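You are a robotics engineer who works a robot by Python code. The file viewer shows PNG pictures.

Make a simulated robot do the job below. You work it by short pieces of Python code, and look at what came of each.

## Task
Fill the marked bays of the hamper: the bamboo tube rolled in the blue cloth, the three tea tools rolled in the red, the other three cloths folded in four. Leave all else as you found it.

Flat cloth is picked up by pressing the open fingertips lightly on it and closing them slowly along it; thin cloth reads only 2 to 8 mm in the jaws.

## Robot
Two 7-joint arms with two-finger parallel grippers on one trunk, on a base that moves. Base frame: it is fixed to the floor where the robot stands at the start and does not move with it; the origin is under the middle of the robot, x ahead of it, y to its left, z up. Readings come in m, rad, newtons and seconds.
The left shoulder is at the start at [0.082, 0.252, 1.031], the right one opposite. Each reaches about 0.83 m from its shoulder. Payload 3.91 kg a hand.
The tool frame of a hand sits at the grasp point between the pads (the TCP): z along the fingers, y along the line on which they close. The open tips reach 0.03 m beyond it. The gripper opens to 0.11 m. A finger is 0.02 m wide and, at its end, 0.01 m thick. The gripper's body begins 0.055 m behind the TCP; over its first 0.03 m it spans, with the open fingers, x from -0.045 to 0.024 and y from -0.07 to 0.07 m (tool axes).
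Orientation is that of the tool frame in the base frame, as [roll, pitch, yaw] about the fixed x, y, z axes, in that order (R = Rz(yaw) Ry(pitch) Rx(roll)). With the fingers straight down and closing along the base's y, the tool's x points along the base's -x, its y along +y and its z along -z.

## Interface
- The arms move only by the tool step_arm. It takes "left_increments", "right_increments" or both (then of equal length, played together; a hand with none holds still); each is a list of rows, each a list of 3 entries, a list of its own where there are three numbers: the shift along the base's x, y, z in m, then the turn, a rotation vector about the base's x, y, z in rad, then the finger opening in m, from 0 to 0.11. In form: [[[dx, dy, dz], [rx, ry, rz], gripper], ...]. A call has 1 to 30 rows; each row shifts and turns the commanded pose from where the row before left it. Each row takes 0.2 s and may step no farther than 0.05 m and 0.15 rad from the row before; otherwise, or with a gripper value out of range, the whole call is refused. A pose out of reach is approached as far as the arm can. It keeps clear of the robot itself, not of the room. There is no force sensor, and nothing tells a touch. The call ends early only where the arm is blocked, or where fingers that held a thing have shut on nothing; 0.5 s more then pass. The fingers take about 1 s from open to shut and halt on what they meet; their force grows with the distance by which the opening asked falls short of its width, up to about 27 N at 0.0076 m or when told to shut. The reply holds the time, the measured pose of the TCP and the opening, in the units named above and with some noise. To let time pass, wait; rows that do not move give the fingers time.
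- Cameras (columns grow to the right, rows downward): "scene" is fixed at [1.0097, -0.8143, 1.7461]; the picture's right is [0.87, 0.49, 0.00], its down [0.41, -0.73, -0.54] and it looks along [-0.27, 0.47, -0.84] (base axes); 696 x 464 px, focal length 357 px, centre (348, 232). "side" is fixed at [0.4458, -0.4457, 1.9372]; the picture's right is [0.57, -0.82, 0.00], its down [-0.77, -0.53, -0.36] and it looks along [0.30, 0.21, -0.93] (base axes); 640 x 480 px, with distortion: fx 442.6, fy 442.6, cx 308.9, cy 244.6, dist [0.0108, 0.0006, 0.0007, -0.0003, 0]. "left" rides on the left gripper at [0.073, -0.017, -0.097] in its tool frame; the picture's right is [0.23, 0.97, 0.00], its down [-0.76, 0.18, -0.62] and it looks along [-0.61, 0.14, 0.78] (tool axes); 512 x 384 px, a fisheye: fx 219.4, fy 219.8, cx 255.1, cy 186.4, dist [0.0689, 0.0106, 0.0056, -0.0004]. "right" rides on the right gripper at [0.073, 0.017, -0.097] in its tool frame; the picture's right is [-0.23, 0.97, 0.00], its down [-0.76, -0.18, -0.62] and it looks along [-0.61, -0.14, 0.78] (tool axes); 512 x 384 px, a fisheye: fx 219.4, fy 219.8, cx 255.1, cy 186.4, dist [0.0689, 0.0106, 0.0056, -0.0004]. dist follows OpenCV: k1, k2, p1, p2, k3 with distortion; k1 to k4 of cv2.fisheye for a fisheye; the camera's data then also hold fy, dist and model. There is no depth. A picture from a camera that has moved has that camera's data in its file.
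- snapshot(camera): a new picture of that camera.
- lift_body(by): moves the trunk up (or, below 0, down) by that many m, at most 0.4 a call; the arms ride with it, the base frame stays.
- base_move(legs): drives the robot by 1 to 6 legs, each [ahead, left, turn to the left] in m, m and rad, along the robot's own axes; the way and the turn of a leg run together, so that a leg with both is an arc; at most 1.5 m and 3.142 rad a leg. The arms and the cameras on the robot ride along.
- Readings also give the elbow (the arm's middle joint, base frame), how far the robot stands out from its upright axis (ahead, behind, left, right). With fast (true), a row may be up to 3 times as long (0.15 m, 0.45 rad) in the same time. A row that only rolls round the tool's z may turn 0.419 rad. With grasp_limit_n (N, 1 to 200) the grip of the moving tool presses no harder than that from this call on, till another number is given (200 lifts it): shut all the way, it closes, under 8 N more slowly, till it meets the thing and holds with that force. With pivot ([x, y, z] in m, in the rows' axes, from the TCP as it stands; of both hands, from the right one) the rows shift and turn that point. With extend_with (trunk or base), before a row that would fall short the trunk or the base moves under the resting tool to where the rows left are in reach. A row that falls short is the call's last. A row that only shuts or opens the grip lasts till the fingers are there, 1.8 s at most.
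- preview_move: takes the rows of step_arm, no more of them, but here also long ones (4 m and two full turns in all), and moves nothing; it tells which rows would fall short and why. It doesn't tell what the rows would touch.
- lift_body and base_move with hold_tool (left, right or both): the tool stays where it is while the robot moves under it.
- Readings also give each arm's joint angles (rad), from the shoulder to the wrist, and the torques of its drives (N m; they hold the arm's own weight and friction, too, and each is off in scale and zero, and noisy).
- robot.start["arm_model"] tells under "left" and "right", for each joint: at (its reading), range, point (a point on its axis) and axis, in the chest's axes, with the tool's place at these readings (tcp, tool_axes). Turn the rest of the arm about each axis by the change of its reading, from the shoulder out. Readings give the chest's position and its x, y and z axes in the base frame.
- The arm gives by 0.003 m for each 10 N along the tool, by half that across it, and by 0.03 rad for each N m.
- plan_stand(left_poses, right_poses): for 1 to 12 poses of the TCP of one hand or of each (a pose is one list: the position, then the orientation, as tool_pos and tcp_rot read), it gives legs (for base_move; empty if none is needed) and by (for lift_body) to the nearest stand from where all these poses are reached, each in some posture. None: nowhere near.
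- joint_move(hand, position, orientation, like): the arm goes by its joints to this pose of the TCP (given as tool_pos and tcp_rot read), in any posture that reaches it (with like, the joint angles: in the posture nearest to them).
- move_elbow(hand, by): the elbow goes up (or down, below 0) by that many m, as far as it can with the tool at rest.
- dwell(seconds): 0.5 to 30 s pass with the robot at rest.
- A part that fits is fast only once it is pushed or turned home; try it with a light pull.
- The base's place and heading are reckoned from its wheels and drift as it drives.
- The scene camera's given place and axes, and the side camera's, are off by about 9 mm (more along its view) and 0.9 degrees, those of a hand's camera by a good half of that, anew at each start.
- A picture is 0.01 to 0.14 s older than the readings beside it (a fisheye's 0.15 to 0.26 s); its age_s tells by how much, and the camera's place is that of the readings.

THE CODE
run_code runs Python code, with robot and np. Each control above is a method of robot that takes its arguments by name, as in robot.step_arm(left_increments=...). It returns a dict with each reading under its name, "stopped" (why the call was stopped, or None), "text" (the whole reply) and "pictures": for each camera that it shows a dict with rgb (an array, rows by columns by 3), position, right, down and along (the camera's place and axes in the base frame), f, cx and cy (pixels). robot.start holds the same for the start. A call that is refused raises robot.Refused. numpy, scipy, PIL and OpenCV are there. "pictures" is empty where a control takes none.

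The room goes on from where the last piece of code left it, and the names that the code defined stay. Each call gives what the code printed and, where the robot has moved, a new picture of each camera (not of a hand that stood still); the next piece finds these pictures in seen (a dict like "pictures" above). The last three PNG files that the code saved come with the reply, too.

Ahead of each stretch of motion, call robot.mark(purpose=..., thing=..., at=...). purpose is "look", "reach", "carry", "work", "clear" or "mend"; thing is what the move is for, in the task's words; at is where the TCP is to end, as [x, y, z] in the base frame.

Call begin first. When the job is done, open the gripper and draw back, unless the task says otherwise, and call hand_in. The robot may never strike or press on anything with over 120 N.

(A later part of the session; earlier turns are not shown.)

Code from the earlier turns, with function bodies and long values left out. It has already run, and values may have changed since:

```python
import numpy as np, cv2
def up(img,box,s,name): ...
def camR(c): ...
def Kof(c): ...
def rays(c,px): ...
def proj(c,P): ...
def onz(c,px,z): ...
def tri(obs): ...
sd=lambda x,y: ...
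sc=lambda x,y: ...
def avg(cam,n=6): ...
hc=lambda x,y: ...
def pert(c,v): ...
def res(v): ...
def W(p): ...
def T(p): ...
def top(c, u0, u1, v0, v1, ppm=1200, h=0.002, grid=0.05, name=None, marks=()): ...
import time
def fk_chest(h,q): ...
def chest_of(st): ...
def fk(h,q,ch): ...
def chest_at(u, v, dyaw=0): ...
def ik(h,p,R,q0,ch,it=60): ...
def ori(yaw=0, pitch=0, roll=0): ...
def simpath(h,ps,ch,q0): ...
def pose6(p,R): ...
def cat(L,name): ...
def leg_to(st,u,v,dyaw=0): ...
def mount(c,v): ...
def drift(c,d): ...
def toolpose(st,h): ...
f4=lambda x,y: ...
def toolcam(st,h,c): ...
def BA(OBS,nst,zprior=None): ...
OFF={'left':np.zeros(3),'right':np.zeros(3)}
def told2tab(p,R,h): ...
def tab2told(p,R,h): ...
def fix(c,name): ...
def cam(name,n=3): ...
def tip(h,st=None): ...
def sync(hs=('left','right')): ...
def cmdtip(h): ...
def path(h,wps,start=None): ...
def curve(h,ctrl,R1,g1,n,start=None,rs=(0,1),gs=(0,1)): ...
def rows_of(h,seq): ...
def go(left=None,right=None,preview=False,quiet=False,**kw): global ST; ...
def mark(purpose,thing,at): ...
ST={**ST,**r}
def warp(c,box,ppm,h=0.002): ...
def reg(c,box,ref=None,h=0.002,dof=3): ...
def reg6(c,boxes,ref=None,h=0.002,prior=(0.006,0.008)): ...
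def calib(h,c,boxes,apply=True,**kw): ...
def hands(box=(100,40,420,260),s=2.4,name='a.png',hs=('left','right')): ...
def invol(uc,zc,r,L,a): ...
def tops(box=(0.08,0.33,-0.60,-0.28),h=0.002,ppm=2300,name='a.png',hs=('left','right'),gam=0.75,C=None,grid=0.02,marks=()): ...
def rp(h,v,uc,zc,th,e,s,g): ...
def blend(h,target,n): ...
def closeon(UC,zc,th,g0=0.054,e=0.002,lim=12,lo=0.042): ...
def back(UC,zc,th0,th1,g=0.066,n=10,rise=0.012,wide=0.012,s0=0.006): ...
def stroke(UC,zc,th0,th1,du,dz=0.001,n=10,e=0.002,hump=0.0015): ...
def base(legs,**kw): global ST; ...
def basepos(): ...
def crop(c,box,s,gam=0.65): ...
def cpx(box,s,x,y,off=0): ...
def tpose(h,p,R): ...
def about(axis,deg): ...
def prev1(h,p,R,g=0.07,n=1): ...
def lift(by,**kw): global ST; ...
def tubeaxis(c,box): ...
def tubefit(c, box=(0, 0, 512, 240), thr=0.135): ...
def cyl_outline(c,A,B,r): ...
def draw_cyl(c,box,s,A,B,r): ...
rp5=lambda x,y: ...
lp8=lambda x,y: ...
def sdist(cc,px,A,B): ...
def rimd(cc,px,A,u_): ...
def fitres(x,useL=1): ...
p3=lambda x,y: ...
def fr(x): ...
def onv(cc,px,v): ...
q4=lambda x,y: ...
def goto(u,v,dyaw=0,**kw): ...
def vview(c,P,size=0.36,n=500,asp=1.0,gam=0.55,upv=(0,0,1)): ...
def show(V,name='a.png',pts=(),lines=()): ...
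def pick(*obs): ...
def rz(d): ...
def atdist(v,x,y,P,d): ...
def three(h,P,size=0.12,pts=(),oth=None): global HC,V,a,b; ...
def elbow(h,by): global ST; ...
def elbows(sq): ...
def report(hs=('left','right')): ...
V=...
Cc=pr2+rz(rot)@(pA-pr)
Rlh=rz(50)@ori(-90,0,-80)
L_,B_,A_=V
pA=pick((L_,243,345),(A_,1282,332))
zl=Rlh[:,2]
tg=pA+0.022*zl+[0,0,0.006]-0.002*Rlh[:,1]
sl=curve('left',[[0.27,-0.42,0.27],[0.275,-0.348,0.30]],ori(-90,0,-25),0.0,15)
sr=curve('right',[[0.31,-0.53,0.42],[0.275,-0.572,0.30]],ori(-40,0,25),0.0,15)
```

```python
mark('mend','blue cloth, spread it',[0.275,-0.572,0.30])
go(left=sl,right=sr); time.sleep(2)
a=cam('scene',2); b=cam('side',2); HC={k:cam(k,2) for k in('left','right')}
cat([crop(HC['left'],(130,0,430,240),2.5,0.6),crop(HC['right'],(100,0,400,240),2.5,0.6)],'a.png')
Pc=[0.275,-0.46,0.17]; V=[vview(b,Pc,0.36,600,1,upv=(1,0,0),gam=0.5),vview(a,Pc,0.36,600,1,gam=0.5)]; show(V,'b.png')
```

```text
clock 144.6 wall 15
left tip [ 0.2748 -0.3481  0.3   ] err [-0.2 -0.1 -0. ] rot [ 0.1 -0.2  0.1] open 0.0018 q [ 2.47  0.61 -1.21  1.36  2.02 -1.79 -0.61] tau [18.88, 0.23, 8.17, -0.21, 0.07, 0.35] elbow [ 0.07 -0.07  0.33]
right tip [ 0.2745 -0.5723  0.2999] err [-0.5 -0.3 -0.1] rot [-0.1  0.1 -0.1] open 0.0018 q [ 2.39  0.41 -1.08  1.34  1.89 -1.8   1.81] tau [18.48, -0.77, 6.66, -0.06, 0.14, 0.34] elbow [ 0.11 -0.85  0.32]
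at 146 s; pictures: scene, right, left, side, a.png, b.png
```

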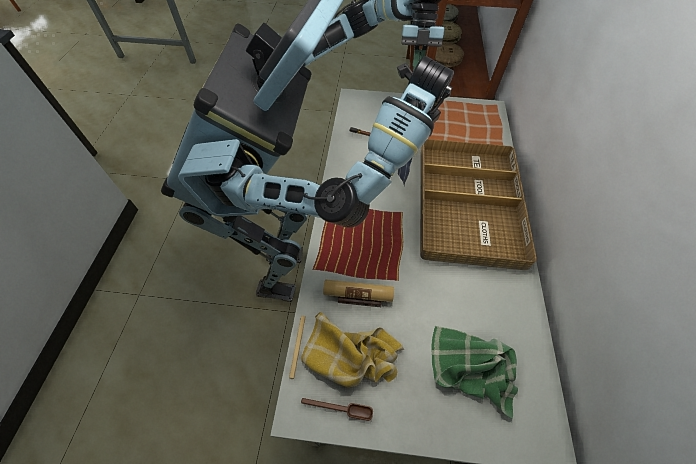

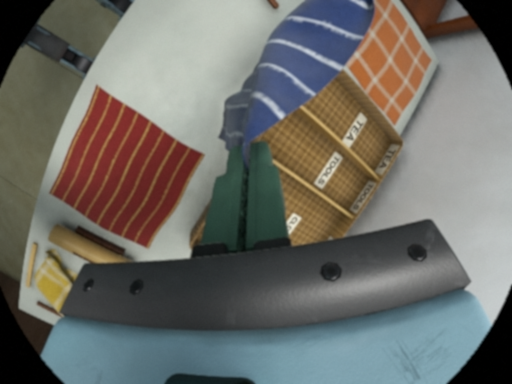

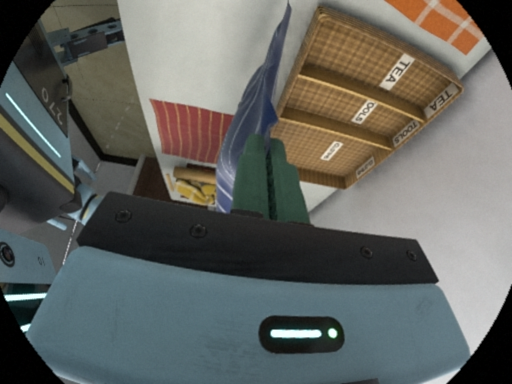

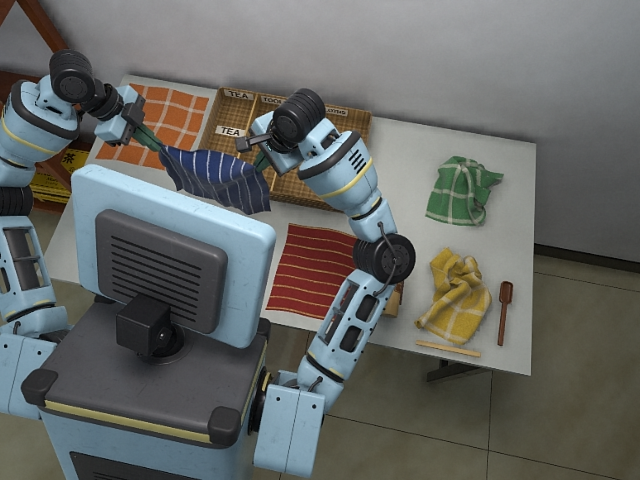

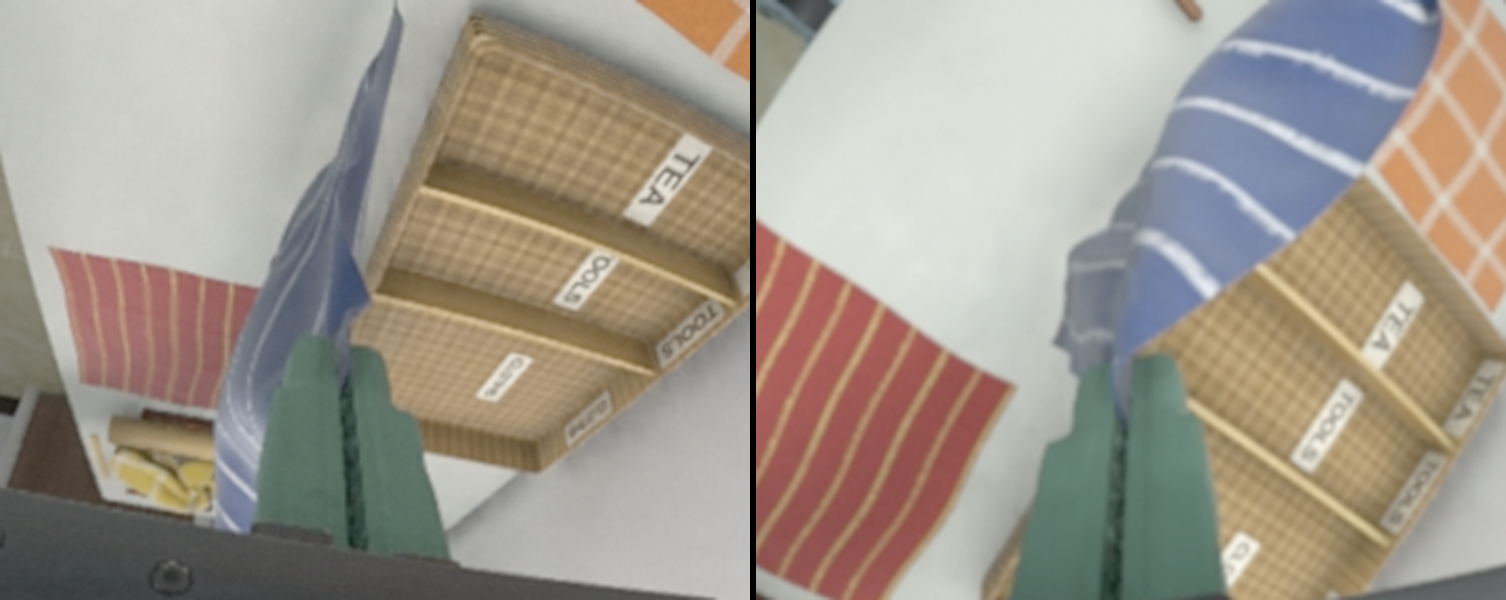

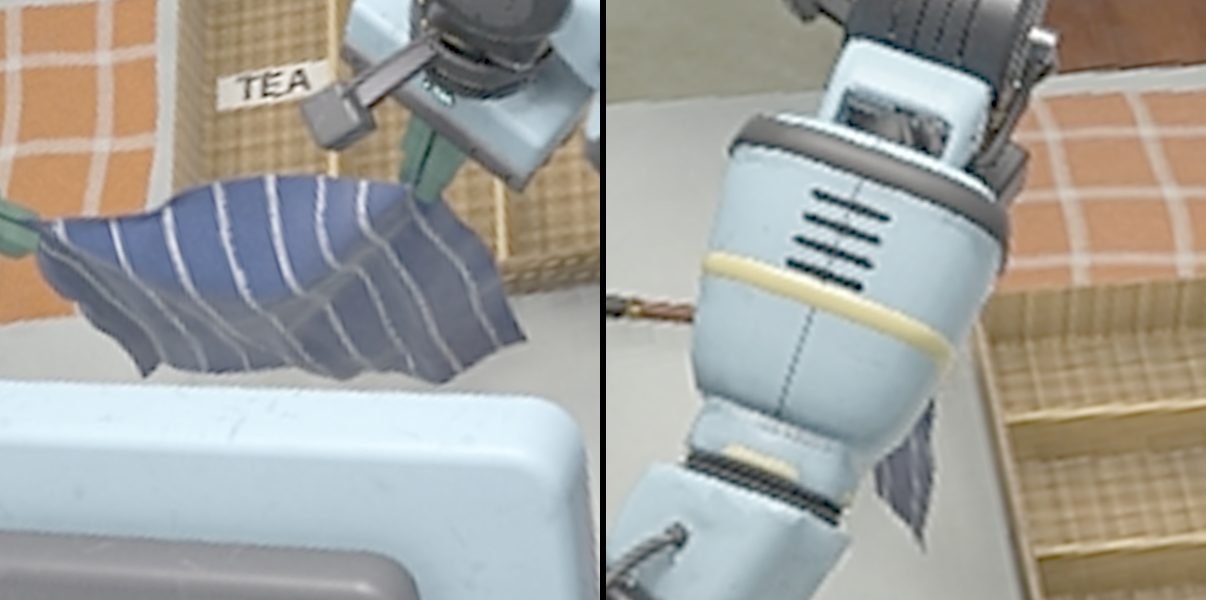

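```python
def lay(h,v,R1,u0=0.312,u1=0.047,z0=0.27,n0=4,n=12):
    s=curve(h,[[u0,v,z0]],None,0.0,n0)
    return s+curve(h,[[u0-0.03,v,z0-0.05],[u1+0.06,v,0.03],[u1,v,0.012]],R1,0.0,n,start=s[-1])
sl=lay('left',-0.340,ori(-90,0,-10)); sr=lay('right',-0.580,ori(-45,0,10))
elbows({'left':sl,'right':sr}); r=go(left=sl,right=sr,preview=True)
if 'every row' in r['text']:
    go(left=sl,right=sr)
    a=cam('scene',2); b=cam('side',2); HC={k:cam(k,2) for k in('left','right')}
    tops(box=(-0.01,0.35,-0.66,-0.26),ppm=1250,hs=('left','right','scene'),C={**HC,'scene':a})
```

```text
left lowest elbow (model) [0.01 0.02 0.21] end elbow [0.01 0.02 0.21] end q [ 2.05  0.97 -1.47  2.5   1.54 -1.46  0.01] ik err 0.024
right lowest elbow (model) [ 0.09 -0.91  0.18] end elbow [ 0.09 -0.91  0.18] end q [ 1.95  0.6  -1.39  2.46  1.46 -1.58  2.62] ik err 0.000
left rows 16 max step 0.041 0.022
right rows 16 max step 0.041 0.023
left hand would fall short: row 16 (row 16: joint 4 at its end (1 is at the shoulder); short by 0.016 m and 0.017 rad; the last pose is in reach with the trunk moved by 0.05 m; with extend_with the robot looks for a place from which the rows are in reach)
at 146 s; pictures: scene, side
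```

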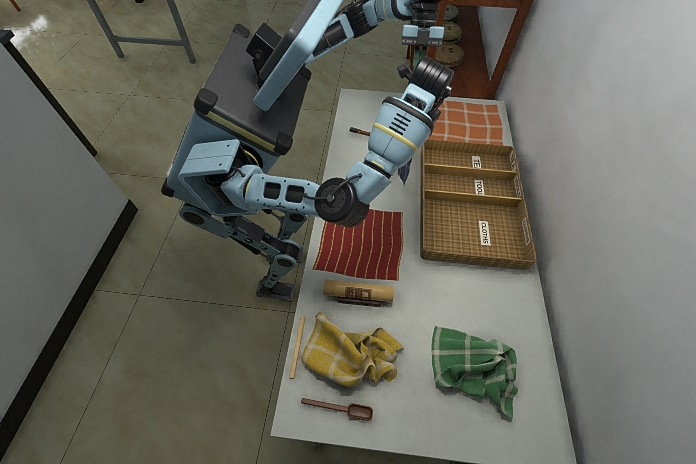

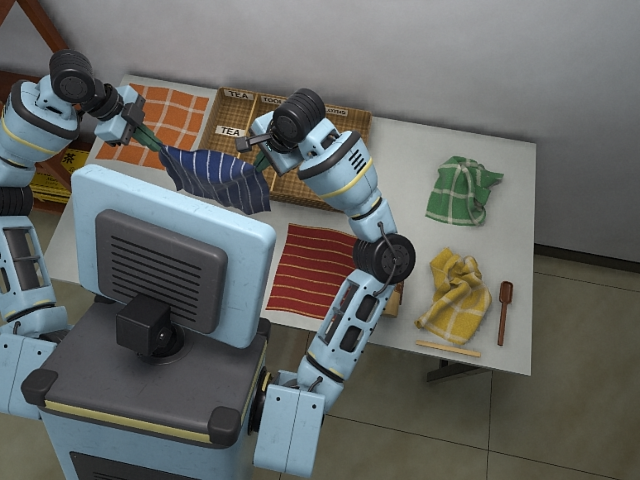

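```python
goto(-0.30,-0.462)
sl=lay('left',-0.340,ori(-90,0,-10),n0=5); sr=lay('right',-0.580,ori(-45,0,10),n0=5)
elbows({'left':sl,'right':sr}); r=go(left=sl,right=sr,preview=True)
HC={k:cam(k,2) for k in('left','right')}
xr=calib('right',HC['right'],[(0.01,0.30,-0.89,-0.6)],apply=False,prior=(0.01,0.01))
if 'every row' in r['text'] and np.abs(xr[:3]).max()<0.012:
    go(left=sl,right=sr)
    a=cam('scene',2); b=cam('side',2); HC={k:cam(k,2) for k in('left','right')}
    tops(box=(-0.01,0.35,-0.66,-0.26),ppm=1250,hs=('left','right','scene'),C={**HC,'scene':a})
```

```text
base  None clock 147.4 [-0.303 -0.46  -0.   ]
left lowest elbow (model) [0.03 0.02 0.21] end elbow [0.03 0.02 0.21] end q [ 2.08  0.79 -1.5   2.42  1.53 -1.45  0.05] ik err 0.000
right lowest elbow (model) [ 0.03 -0.91  0.17] end elbow [ 0.03 -0.91  0.17] end q [ 1.91  0.77 -1.33  2.43  1.49 -1.57  2.41] ik err 0.000
left rows 17 max step 0.041 0.022
right rows 17 max step 0.041 0.023
every row is in reach
right reg [-0.0021  0.0024  0.0016  0.0007  0.0033  0.0081] rms 0.27 11801 -> OFF [-0.0003  0.0019  0.0035]
clock 153.8 wall 22
left tip [ 0.047  -0.3403  0.0119] err [-0.  -0.3 -0.1] rot [-0.2 -0.1  0.1] open 0.0018 q [ 2.08  0.79 -1.51  2.42  1.53 -1.44  0.05] tau [13.89, 1.88, 7.71, 0.0, -0.02, -0.01] elbow [0.03 0.02 0.21]
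right tip [ 0.0477 -0.5801  0.0119] err [ 0.7 -0.1 -0.1] rot [0.1 0.2 0.1] open 0.0018 q [ 1.91  0.77 -1.34  2.42  1.49 -1.57  2.41] tau [11.87, 0.29, 6.89, 1.07, 0.12, 0.04] elbow [ 0.03 -0.91  0.18]
at 154 s; pictures: scene, right, left, side, a.png
```

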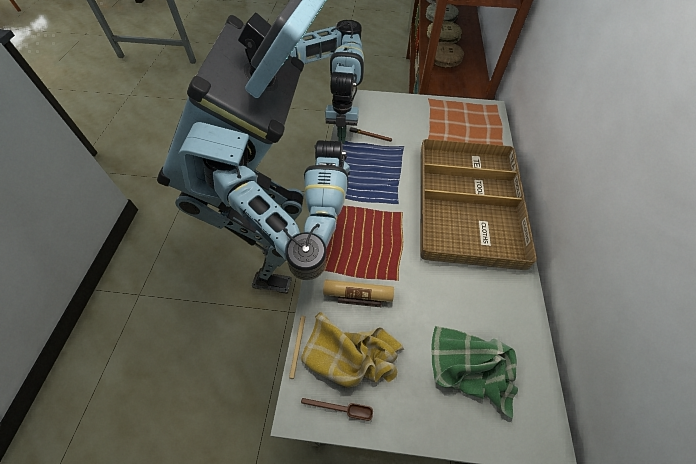

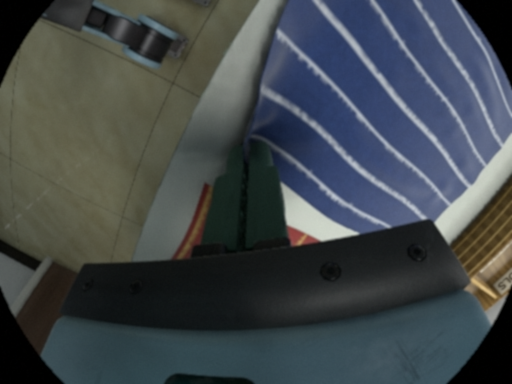

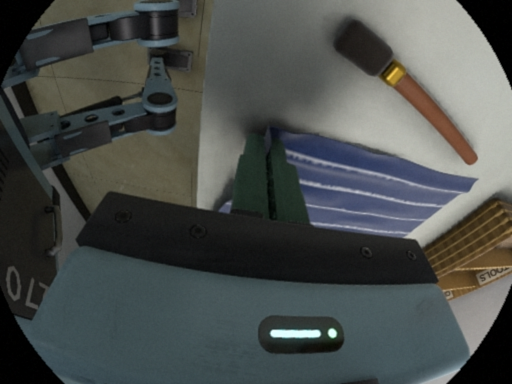

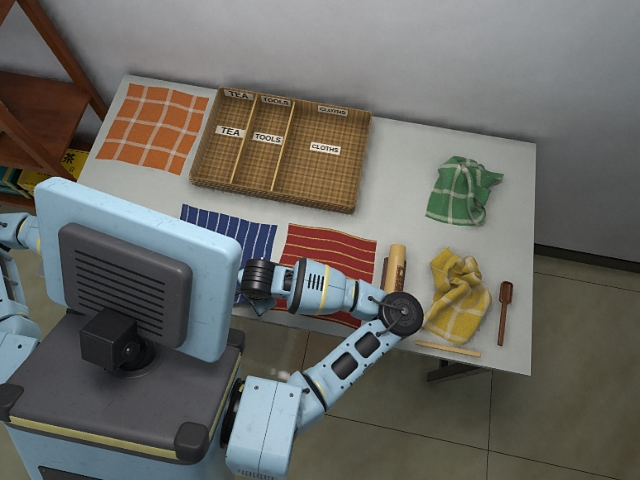

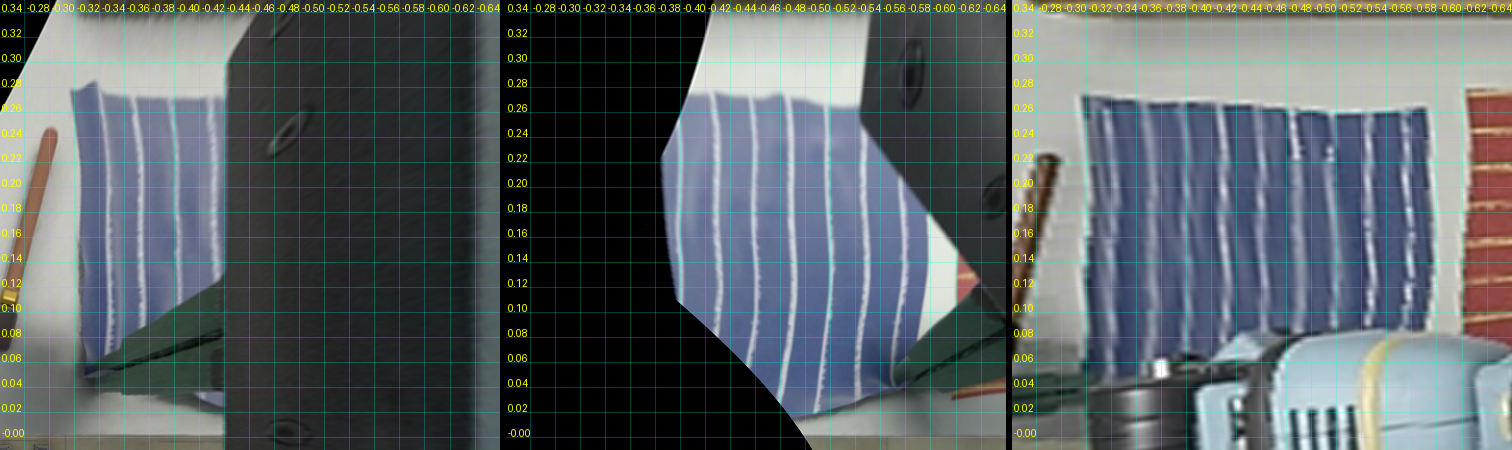

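```python
mark('reach','bamboo tube',[0.167,-0.928,0.025])
sl=path('left',[([0.043,-0.34,0.011],None,0.03,2)]); sl+=curve('left',[[0.04,-0.34,0.06],[0.05,-0.355,0.09]],ori(-90),0.03,5,start=sl[-1])
sr=path('right',[([0.044,-0.58,0.011],None,0.03,2)]); sr+=curve('right',[[0.044,-0.58,0.12],[0.167,-0.928,0.16],[0.167,-0.928,0.085]],ori(0),0.07,14,start=sr[-1],rs=(0.15,1),gs=(0.2,0.9))
elbows({'left':sl,'right':sr}); r=go(left=sl,right=sr,preview=True)
if 'every row' in r['text']:
    go(left=sl,right=sr)
    a=cam('scene',3); b=cam('side',3); HC={k:cam(k,3) for k in('left','right')}
    calib('right',HC['right'],[(0.07,0.30,-0.89,-0.61),(0.005,0.034,-1.2,-1.0,0.004)],prior=(0.01,0.008))
    c=cam('right'); cat([top(c,0.03,0.31,-1.0,-0.86,2400,h=0.031,grid=0.02),top(a,-0.02,0.33,-0.66,-0.26,1900,grid=0.02)],'a.png')
```

```text
left lowest elbow (model) [0.03 0.02 0.21] end elbow [ 0.06 -0.04  0.28] end q [ 2.29  0.59 -1.42  2.3   1.8  -1.66  0.16] ik err 0.000
right lowest elbow (model) [ 0.03 -0.91  0.18] end elbow [-0.12 -1.02  0.23] end q [ 1.99  1.34 -1.16  1.79  1.59 -1.81  0.45] ik err 0.000
left rows 16 max step 0.022 0.035
right rows 16 max step 0.040 0.068
every row is in reach
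clock 157.6 wall 5
left tip [ 0.0508 -0.3548  0.09  ] err [ 0.8  0.2 -0. ] rot [-0.  -0.  -0.1] open 0.0299 q [ 2.3   0.59 -1.43  2.3   1.8  -1.66  0.16] tau [14.57, 0.49, 7.52, -1.49, -0.08, -0.11] elbow [ 0.06 -0.04  0.28]
right tip [ 0.1668 -0.9288  0.0844] err [-0.2 -0.8 -0.6] rot [-0.1  0.2  0.2] open 0.0711 q [ 1.96  1.34 -1.12  1.79  1.58 -1.83  0.44] tau [11.34, 1.92, 8.13, 0.65, -0.02, -0.09] elbow [-0.12 -1.02  0.22]
right reg [-0.0013  0.0013  0.0001  0.0099 -0.0031  0.0041] rms 0.26 10923 -> OFF [0.0013 0.0018 0.0021]
at 158 s; pictures: scene, right, left, side, a.png
```

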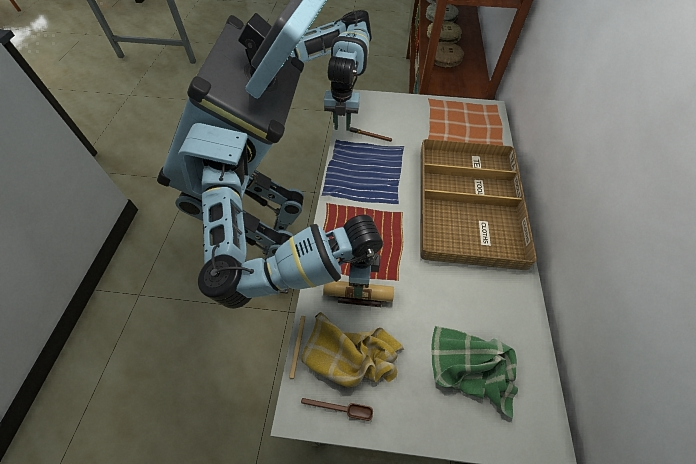

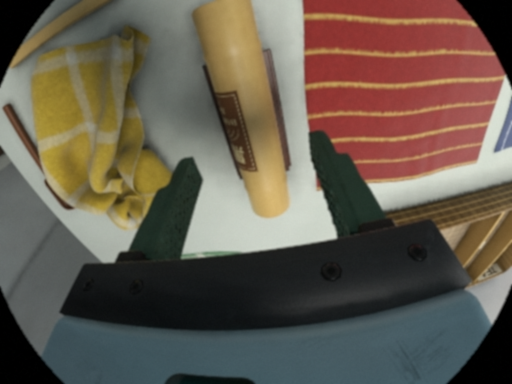

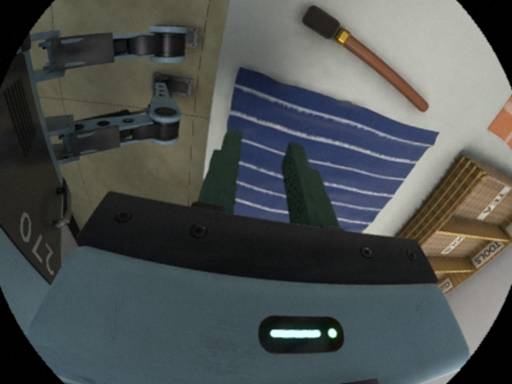

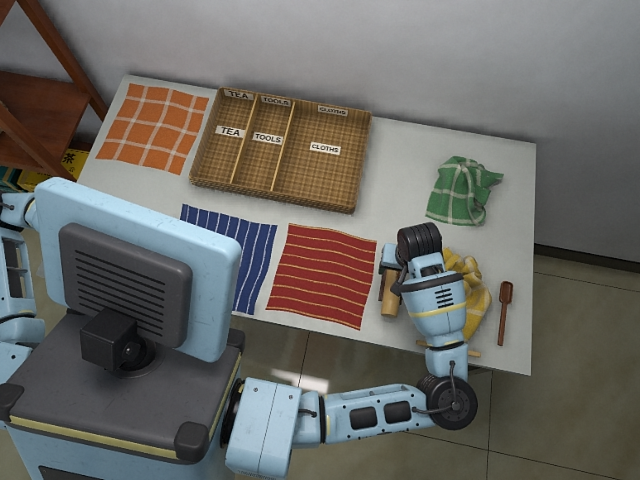

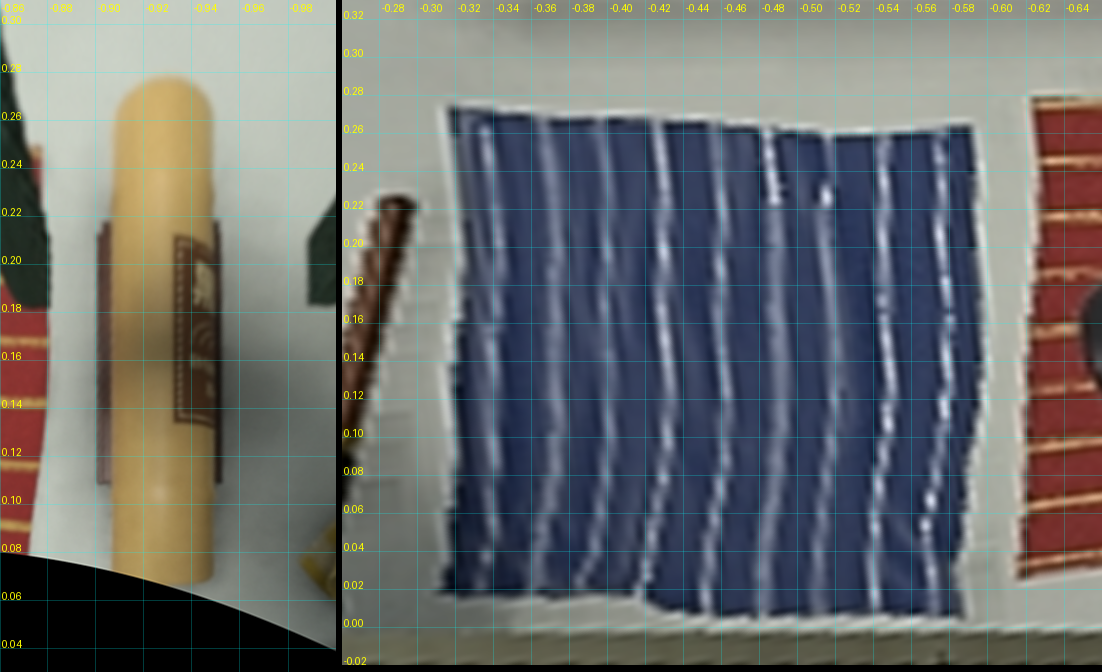

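```python
s=curve('right',[[0.164,-0.928,0.06],[0.164,-0.928,0.0215]],ori(0),0.064,4,gs=(0,0.6)); s+=[(s[-1][0],s[-1][1],0.0)]
go(right=s,grasp_limit_n=15); assert ST['right_opening']>0.04
mark('carry','bamboo tube',[0.135,-0.453,0.019])
s=curve('right',[[0.164,-0.928,0.16],[0.135,-0.453,0.16],[0.135,-0.453,0.032]],ori(88),0.0,18,rs=(0.15,0.88))
sl=path('left',[(None,None,None,2)]); sl+=curve('left',[[0.04,-0.27,0.13]],None,None,8,start=sl[-1])
elbows({'right':s}); r=go(right=s,preview=True)
```

```text
clock 159.9 wall 2
right tip [ 0.1643 -0.928   0.0211] err [ 0.3  0.  -0.4] rot [-0.1  0.1  0.1] open 0.0438 q [ 1.91  1.38 -1.25  1.82  1.54 -1.64  0.44] tau [10.61, 3.13, 8.36, 0.49, 0.01, -0.1] elbow [-0.13 -1.03  0.22]
right lowest elbow (model) [ 0.11 -0.75  0.19] end elbow [ 0.11 -0.75  0.19] end q [ 2.    0.22 -1.35  1.84  1.47 -1.79  0.05] ik err 0.000
right rows 18 max step 0.042 0.117
every row is in reach
at 160 s; pictures: scene, right, side
```

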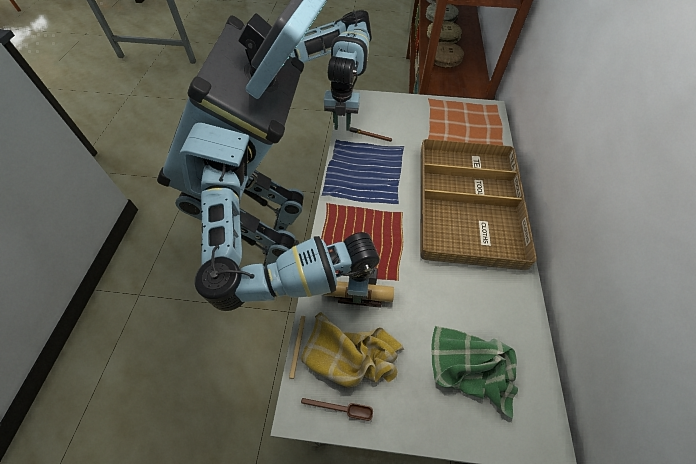

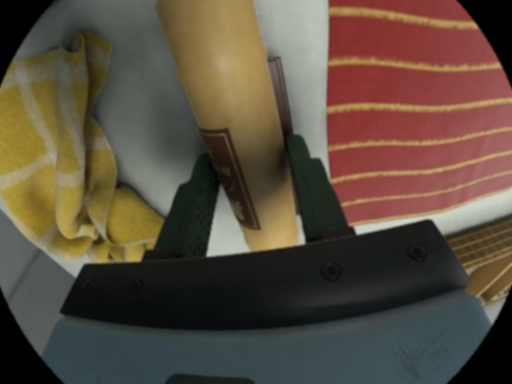

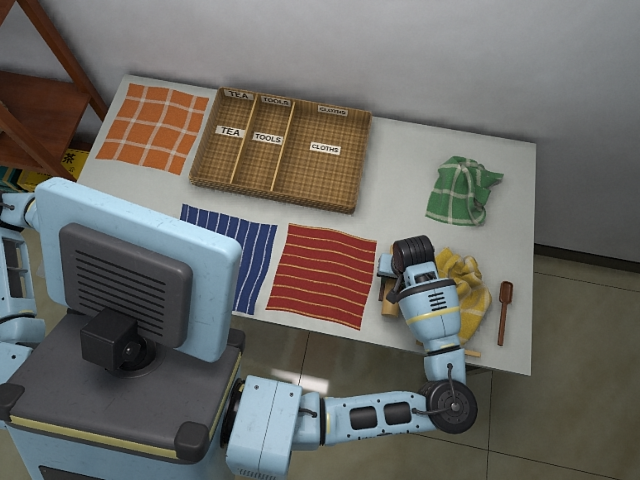

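```python
s=curve('right',[[0.164,-0.928,0.16],[0.13,-0.453,0.16],[0.13,-0.453,0.03]],ori(88),0.0,18,rs=(0.15,0.88))
sl=curve('left',[[0.04,-0.325,0.08]],None,0.024,8)
REFB=a
go(right=s,left=sl)
HC={k:cam(k,3) for k in('left','right')}
calib('right',HC['right'],[(0.19,0.28,-0.60,-0.42,0.002,REFB),(-0.01,0.08,-0.53,-0.40,0.002,REFB)],apply=False)
calib('left',HC['left'],[(0.07,0.29,-0.33,-0.22,0.002,REFB),(0.17,0.29,-0.42,-0.30,0.002,REFB)],apply=False)
tops(box=(-0.02,0.35,-0.62,-0.24),ppm=1300,hs=('left','right','scene'),C={**HC,'scene':REFB})
```

```text
clock 163.9 wall 5
left tip [ 0.0404 -0.3258  0.0802] err [ 0.4 -0.8  0.2] rot [-0.   0.   0.1] open 0.024 q [ 2.3   0.7  -1.44  2.38  1.79 -1.64  0.13] tau [13.62, 1.35, 7.79, -1.59, -0.08, -0.11] elbow [ 0.04 -0.01  0.27]
right tip [ 0.1304 -0.4525  0.0288] err [ 0.4  0.5 -1.2] rot [0.2 0.1 0.3] open 0.0438 q [ 2.13  0.24 -1.49  1.85  1.56 -1.65  0.07] tau [17.01, -0.06, 9.0, 0.55, 0.03, -0.02] elbow [ 0.11 -0.75  0.22]
right reg [-0.0037 -0.0019  0.0017 -0.0062  0.0044  0.0042] rms 0.40 5911 -> OFF [-0.0032 -0.0007  0.0033]
left reg [-0.0099  0.0086  0.0083 -0.0011  0.0083 -0.0113] rms 0.62 9485 -> OFF [-0.0111  0.0057  0.0079]
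at 164 s; pictures: scene, right, left, side, a.png
```

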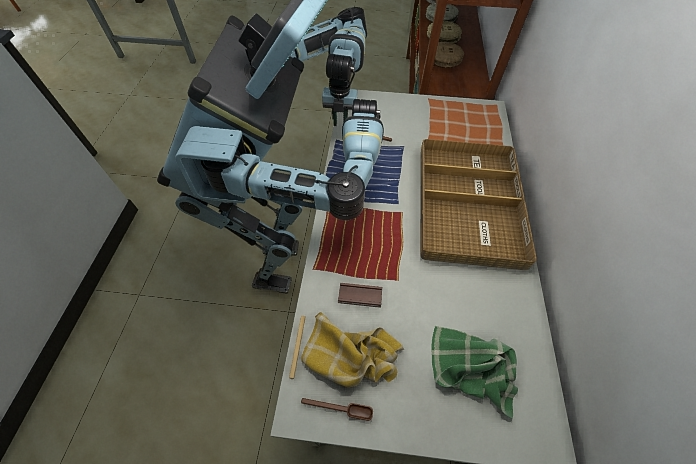

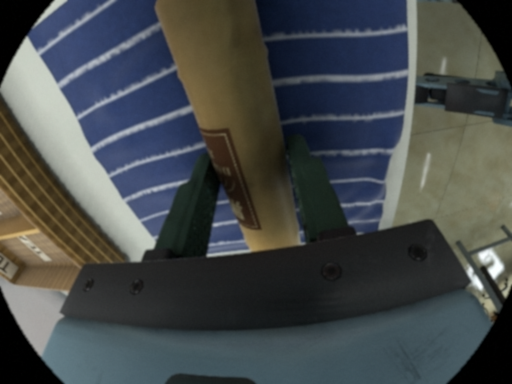

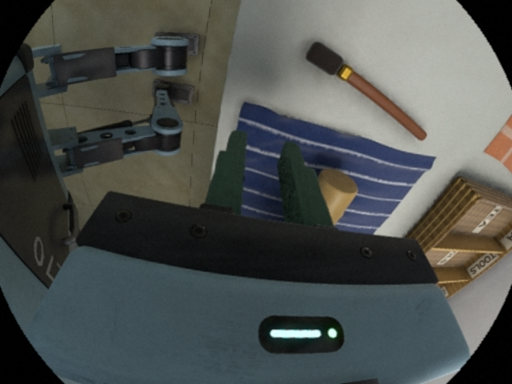

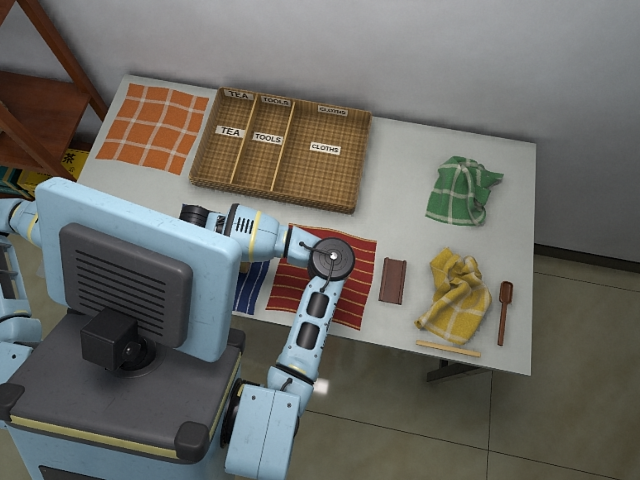

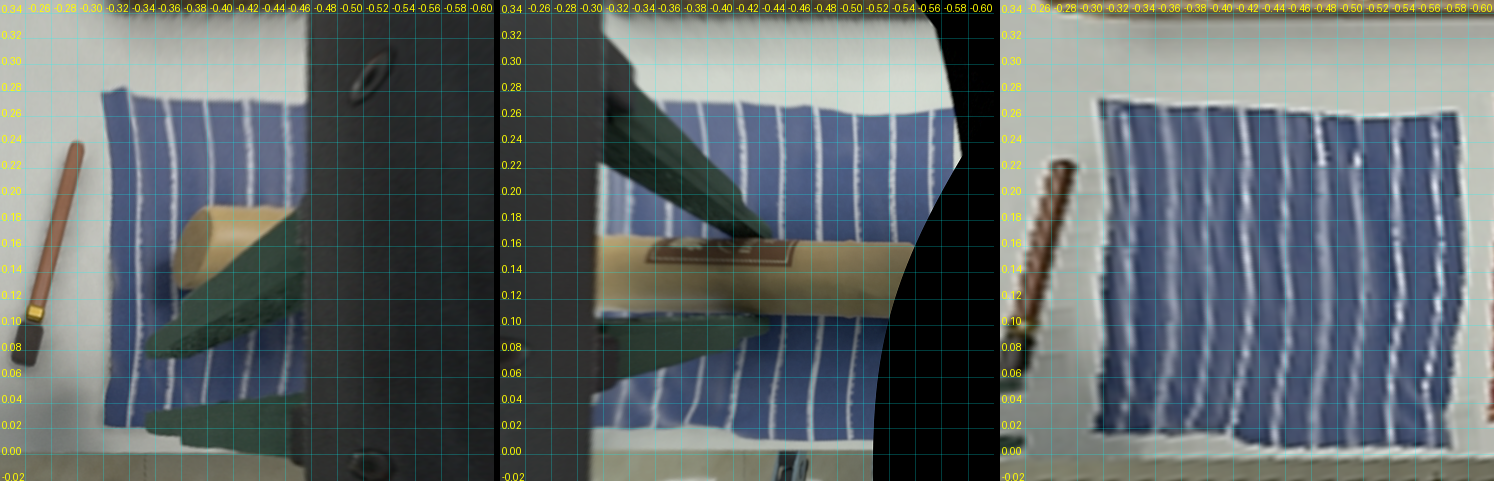

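```python
OFF['right']=np.array([-0.002,-0.0005,0.0015]); OFF['left']=np.array([-0.001,-0.0025,-0.0003])
go(right=path('right',[([0.129,-0.453,0.022],None,None,1),([0.129,-0.453,0.018],None,None,2)]))
mark('clear','bamboo tube',[0.129,-0.453,0.018])
go(right=path('right',[(None,None,0.05,2),(None,None,0.058,1)]))
time.sleep(1.0); HC={k:cam(k,2) for k in('left','right')}; tops(box=(0.0,0.3,-0.6,-0.3),h=0.0235,ppm=2400)
```

```text
clock 164.8 wall 2
right tip [ 0.1298 -0.4526  0.0175] err [ 0.8  0.4 -0.5] rot [0.2 0.1 0.3] open 0.0438 q [ 2.11  0.24 -1.5   1.84  1.53 -1.64  0.06] tau [16.75, 0.11, 8.73, 0.93, -0.03, 0.02] elbow [ 0.11 -0.75  0.22]
clock 166.0 wall 2
right tip [ 0.1298 -0.4526  0.0177] err [ 0.8  0.4 -0.3] rot [0.2 0.1 0.3] open 0.0579 q [ 2.11  0.24 -1.5   1.84  1.53 -1.64  0.06] tau [16.4, -0.36, 8.35, 0.44, 0.05, -0.06] elbow [ 0.11 -0.75  0.22]
at 166 s; pictures: scene, right, side, a.png
```

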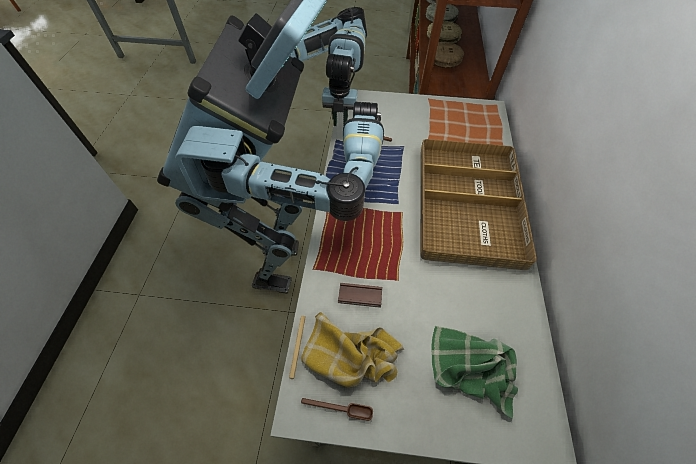

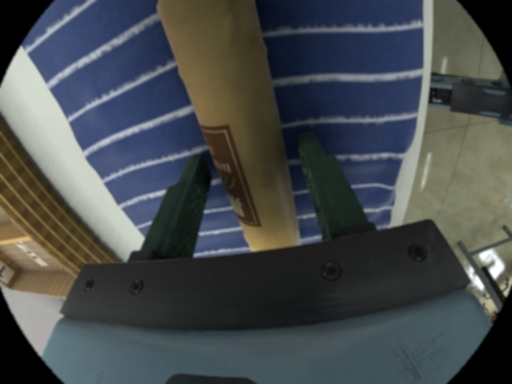

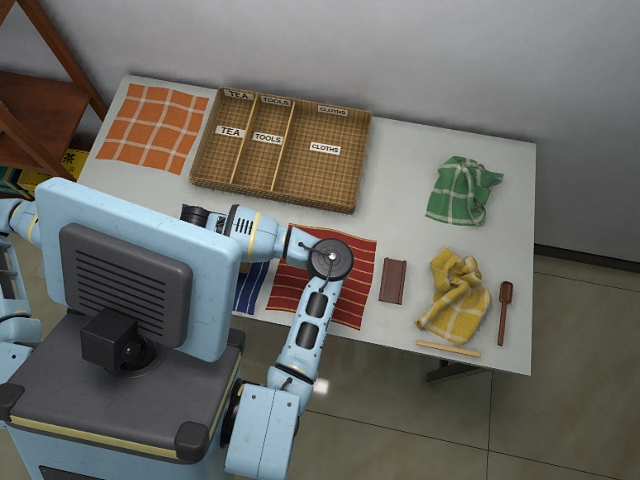

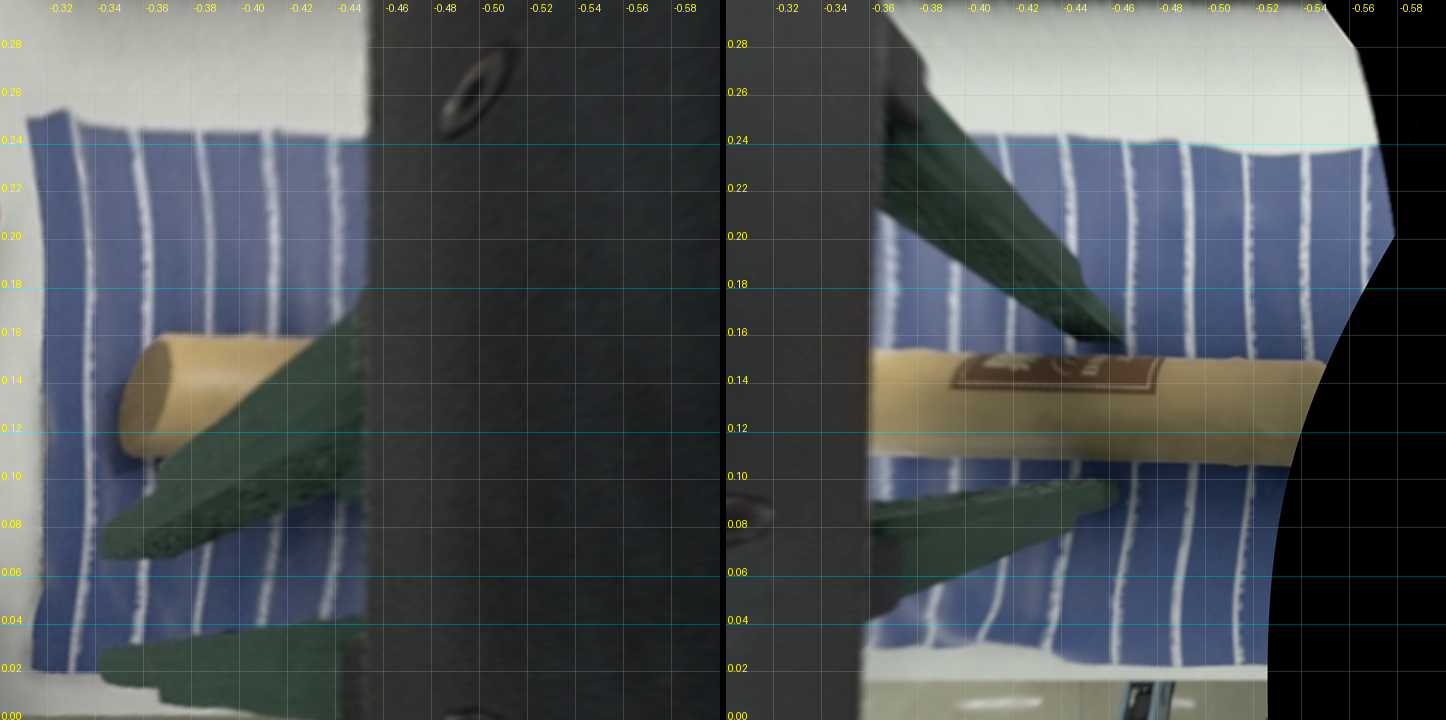

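```python
mark('reach','blue cloth',[0.024,-0.55,0.0])
sl=path('left',[(None,None,None,3)]); sl+=curve('left',[[0.036,-0.355,0.06],[0.036,-0.355,0.012]],ori(-90),0.024,8,start=sl[-1])
sr=curve('right',[[0.129,-0.453,0.13],[0.024,-0.55,0.14],[0.024,-0.55,0.012]],ori(90),0.024,11,gs=(0.5,0.9))
elbows({'left':sl,'right':sr}); r=go(left=sl,right=sr,preview=True)
if 'every row' in r['text']:
    go(left=sl,right=sr); HC={k:cam(k,2) for k in('left','right')}
    calib('right',HC['right'],[(0.01,0.30,-0.68,-0.605)],apply=False)
    tops(box=(-0.02,0.3,-0.62,-0.28),h=0.001,ppm=2100,marks=[[0.036,-0.355],[0.024,-0.55]])
```

```text
left lowest elbow (model) [ 0.07 -0.04  0.23] end elbow [ 0.07 -0.04  0.23] end q [ 2.17  0.59 -1.58  2.37  1.57 -1.56  0.21] ik err 0.000
right lowest elbow (model) [ 0.08 -0.84  0.2 ] end elbow [ 0.08 -0.84  0.2 ] end q [ 2.06  0.53 -1.48  2.38  1.54 -1.66  0.28] ik err 0.000
left rows 11 max step 0.013 0.000
right rows 11 max step 0.031 0.003
every row is in reach
clock 168.7 wall 2
left tip [ 0.0365 -0.3552  0.0121] err [ 0.5 -0.2  0.1] rot [-0.1  0.   0.1] open 0.024 q [ 2.16  0.59 -1.57  2.37  1.57 -1.57  0.21] tau [14.44, 0.81, 7.45, -0.23, -0.14, -0.09] elbow [ 0.06 -0.04  0.23]
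right tip [ 0.0247 -0.5496  0.0111] err [ 0.7  0.4 -0.9] rot [ 0.2 -0.1 -0.1] open 0.0244 q [ 2.07  0.53 -1.5   2.38  1.53 -1.64  0.28] tau [13.34, 0.44, 6.82, 0.85, 0.07, -0.01] elbow [ 0.08 -0.85  0.21]
right reg [ 0.0008 -0.0019 -0.0004 -0.0003 -0.0003  0.0023] rms 0.21 2177 -> OFF [-0.0013 -0.0024  0.0011]
at 169 s; pictures: scene, right, left, side, a.png
```

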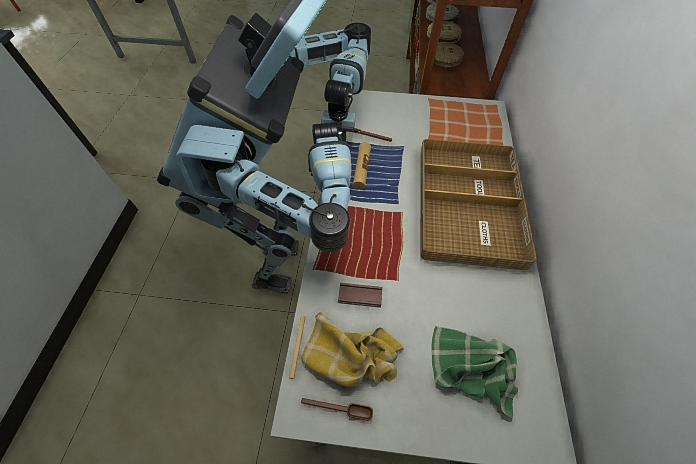

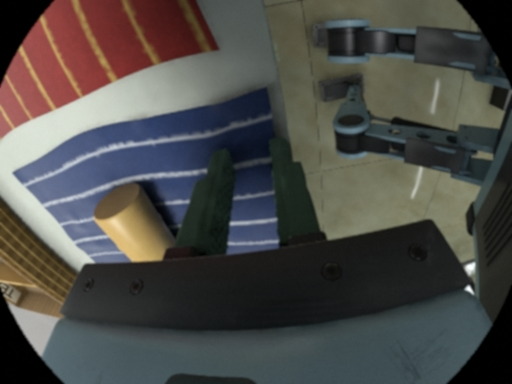

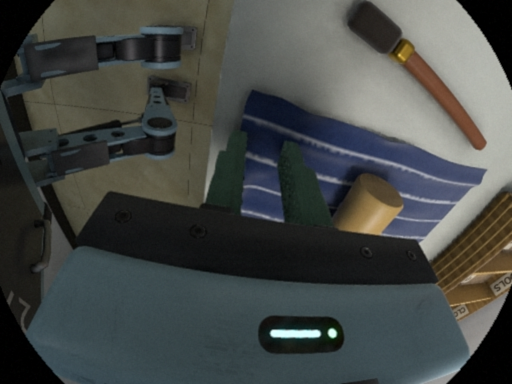

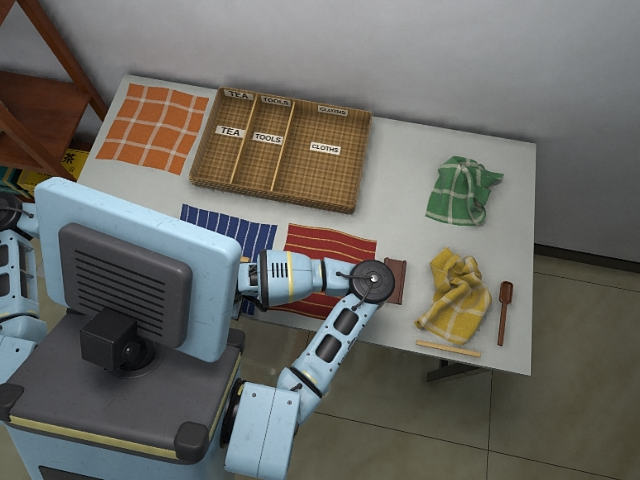

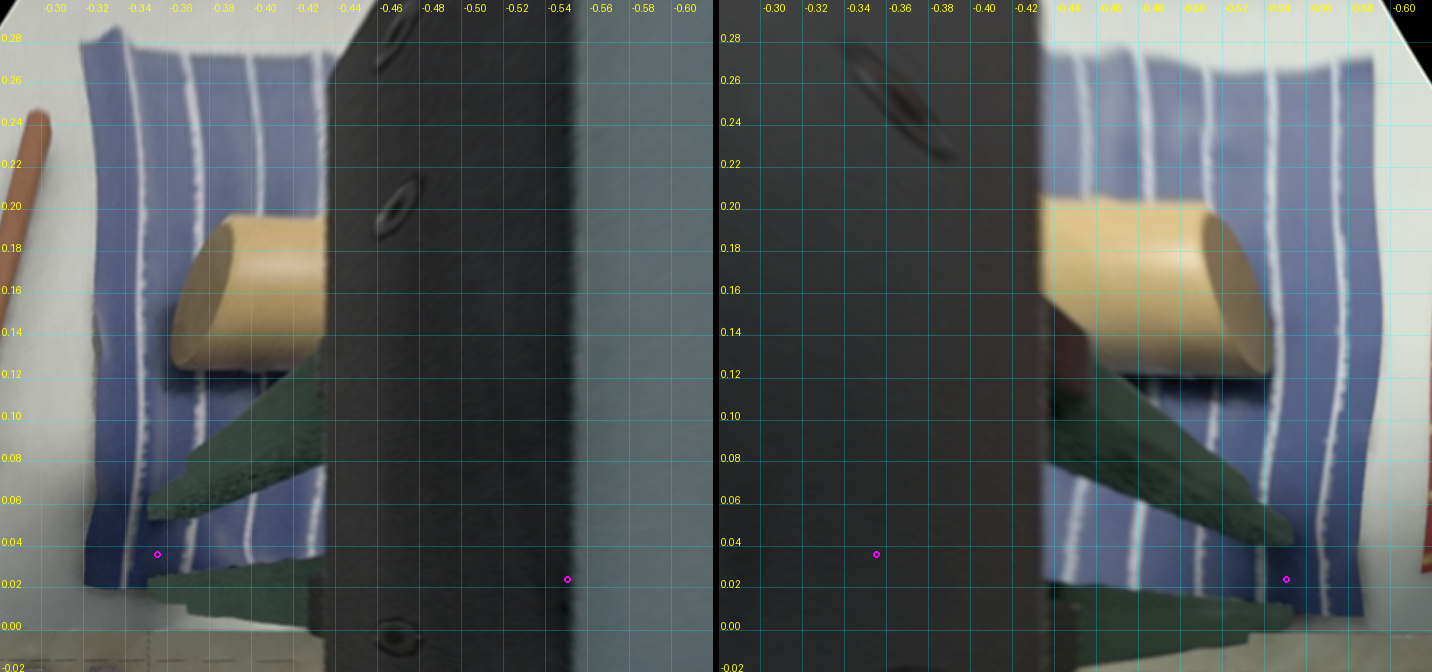

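```python
go(left=path('left',[([0.038,-0.355,0.004],None,None,1),([0.038,-0.355,-0.0005],None,None,2)]),right=path('right',[([0.026,-0.55,0.004],None,None,1),([0.026,-0.55,0.0003],None,None,2)]))
mark('work','blue cloth',[0.155,-0.55,0.051])
go(left=path('left',[([0.046,-0.355,-0.0005],None,0.0,4),(None,None,None,2)]),right=path('right',[([0.034,-0.55,0.0003],None,0.0,4),(None,None,None,2)]),grasp_limit_n=200)
HC=hands()
```

```text
clock 170.1 wall 4
left tip [ 0.038  -0.3553  0.0011] err [-0.  -0.3  1.6] rot [-0.1  0.   0.1] open 0.024 q [ 2.14  0.59 -1.59  2.37  1.53 -1.56  0.2 ] tau [13.0, 1.09, 7.08, 0.61, -0.11, -0.06] elbow [ 0.06 -0.04  0.23]
right tip [ 0.0271 -0.5498  0.002 ] err [1.1 0.2 1.7] rot [ 0.2 -0.   0.1] open 0.0238 q [ 2.05  0.53 -1.52  2.37  1.5  -1.64  0.26] tau [11.64, 0.54, 5.44, 0.67, -0.11, -0.25] elbow [ 0.08 -0.85  0.2 ]
clock 171.4 wall 5
left tip [ 0.0456 -0.3554  0.0012] err [-0.4 -0.4  1.7] rot [-0.1  0.1 -0.1] open 0.0018 q [ 2.14  0.6  -1.59  2.34  1.53 -1.56  0.17] tau [14.16, 0.66, 7.26, 0.14, -0.22, -0.04] elbow [ 0.06 -0.04  0.22]
right tip [ 0.0341 -0.5498  0.0019] err [0.1 0.2 1.6] rot [-0.   0.   0.1] open 0.0018 q [ 2.05  0.53 -1.52  2.35  1.5  -1.64  0.24] tau [11.93, 0.4, 5.48, 0.34, -0.21, -0.21] elbow [ 0.08 -0.85  0.2 ]
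at 171 s; pictures: scene, right, left, side, a.png
```

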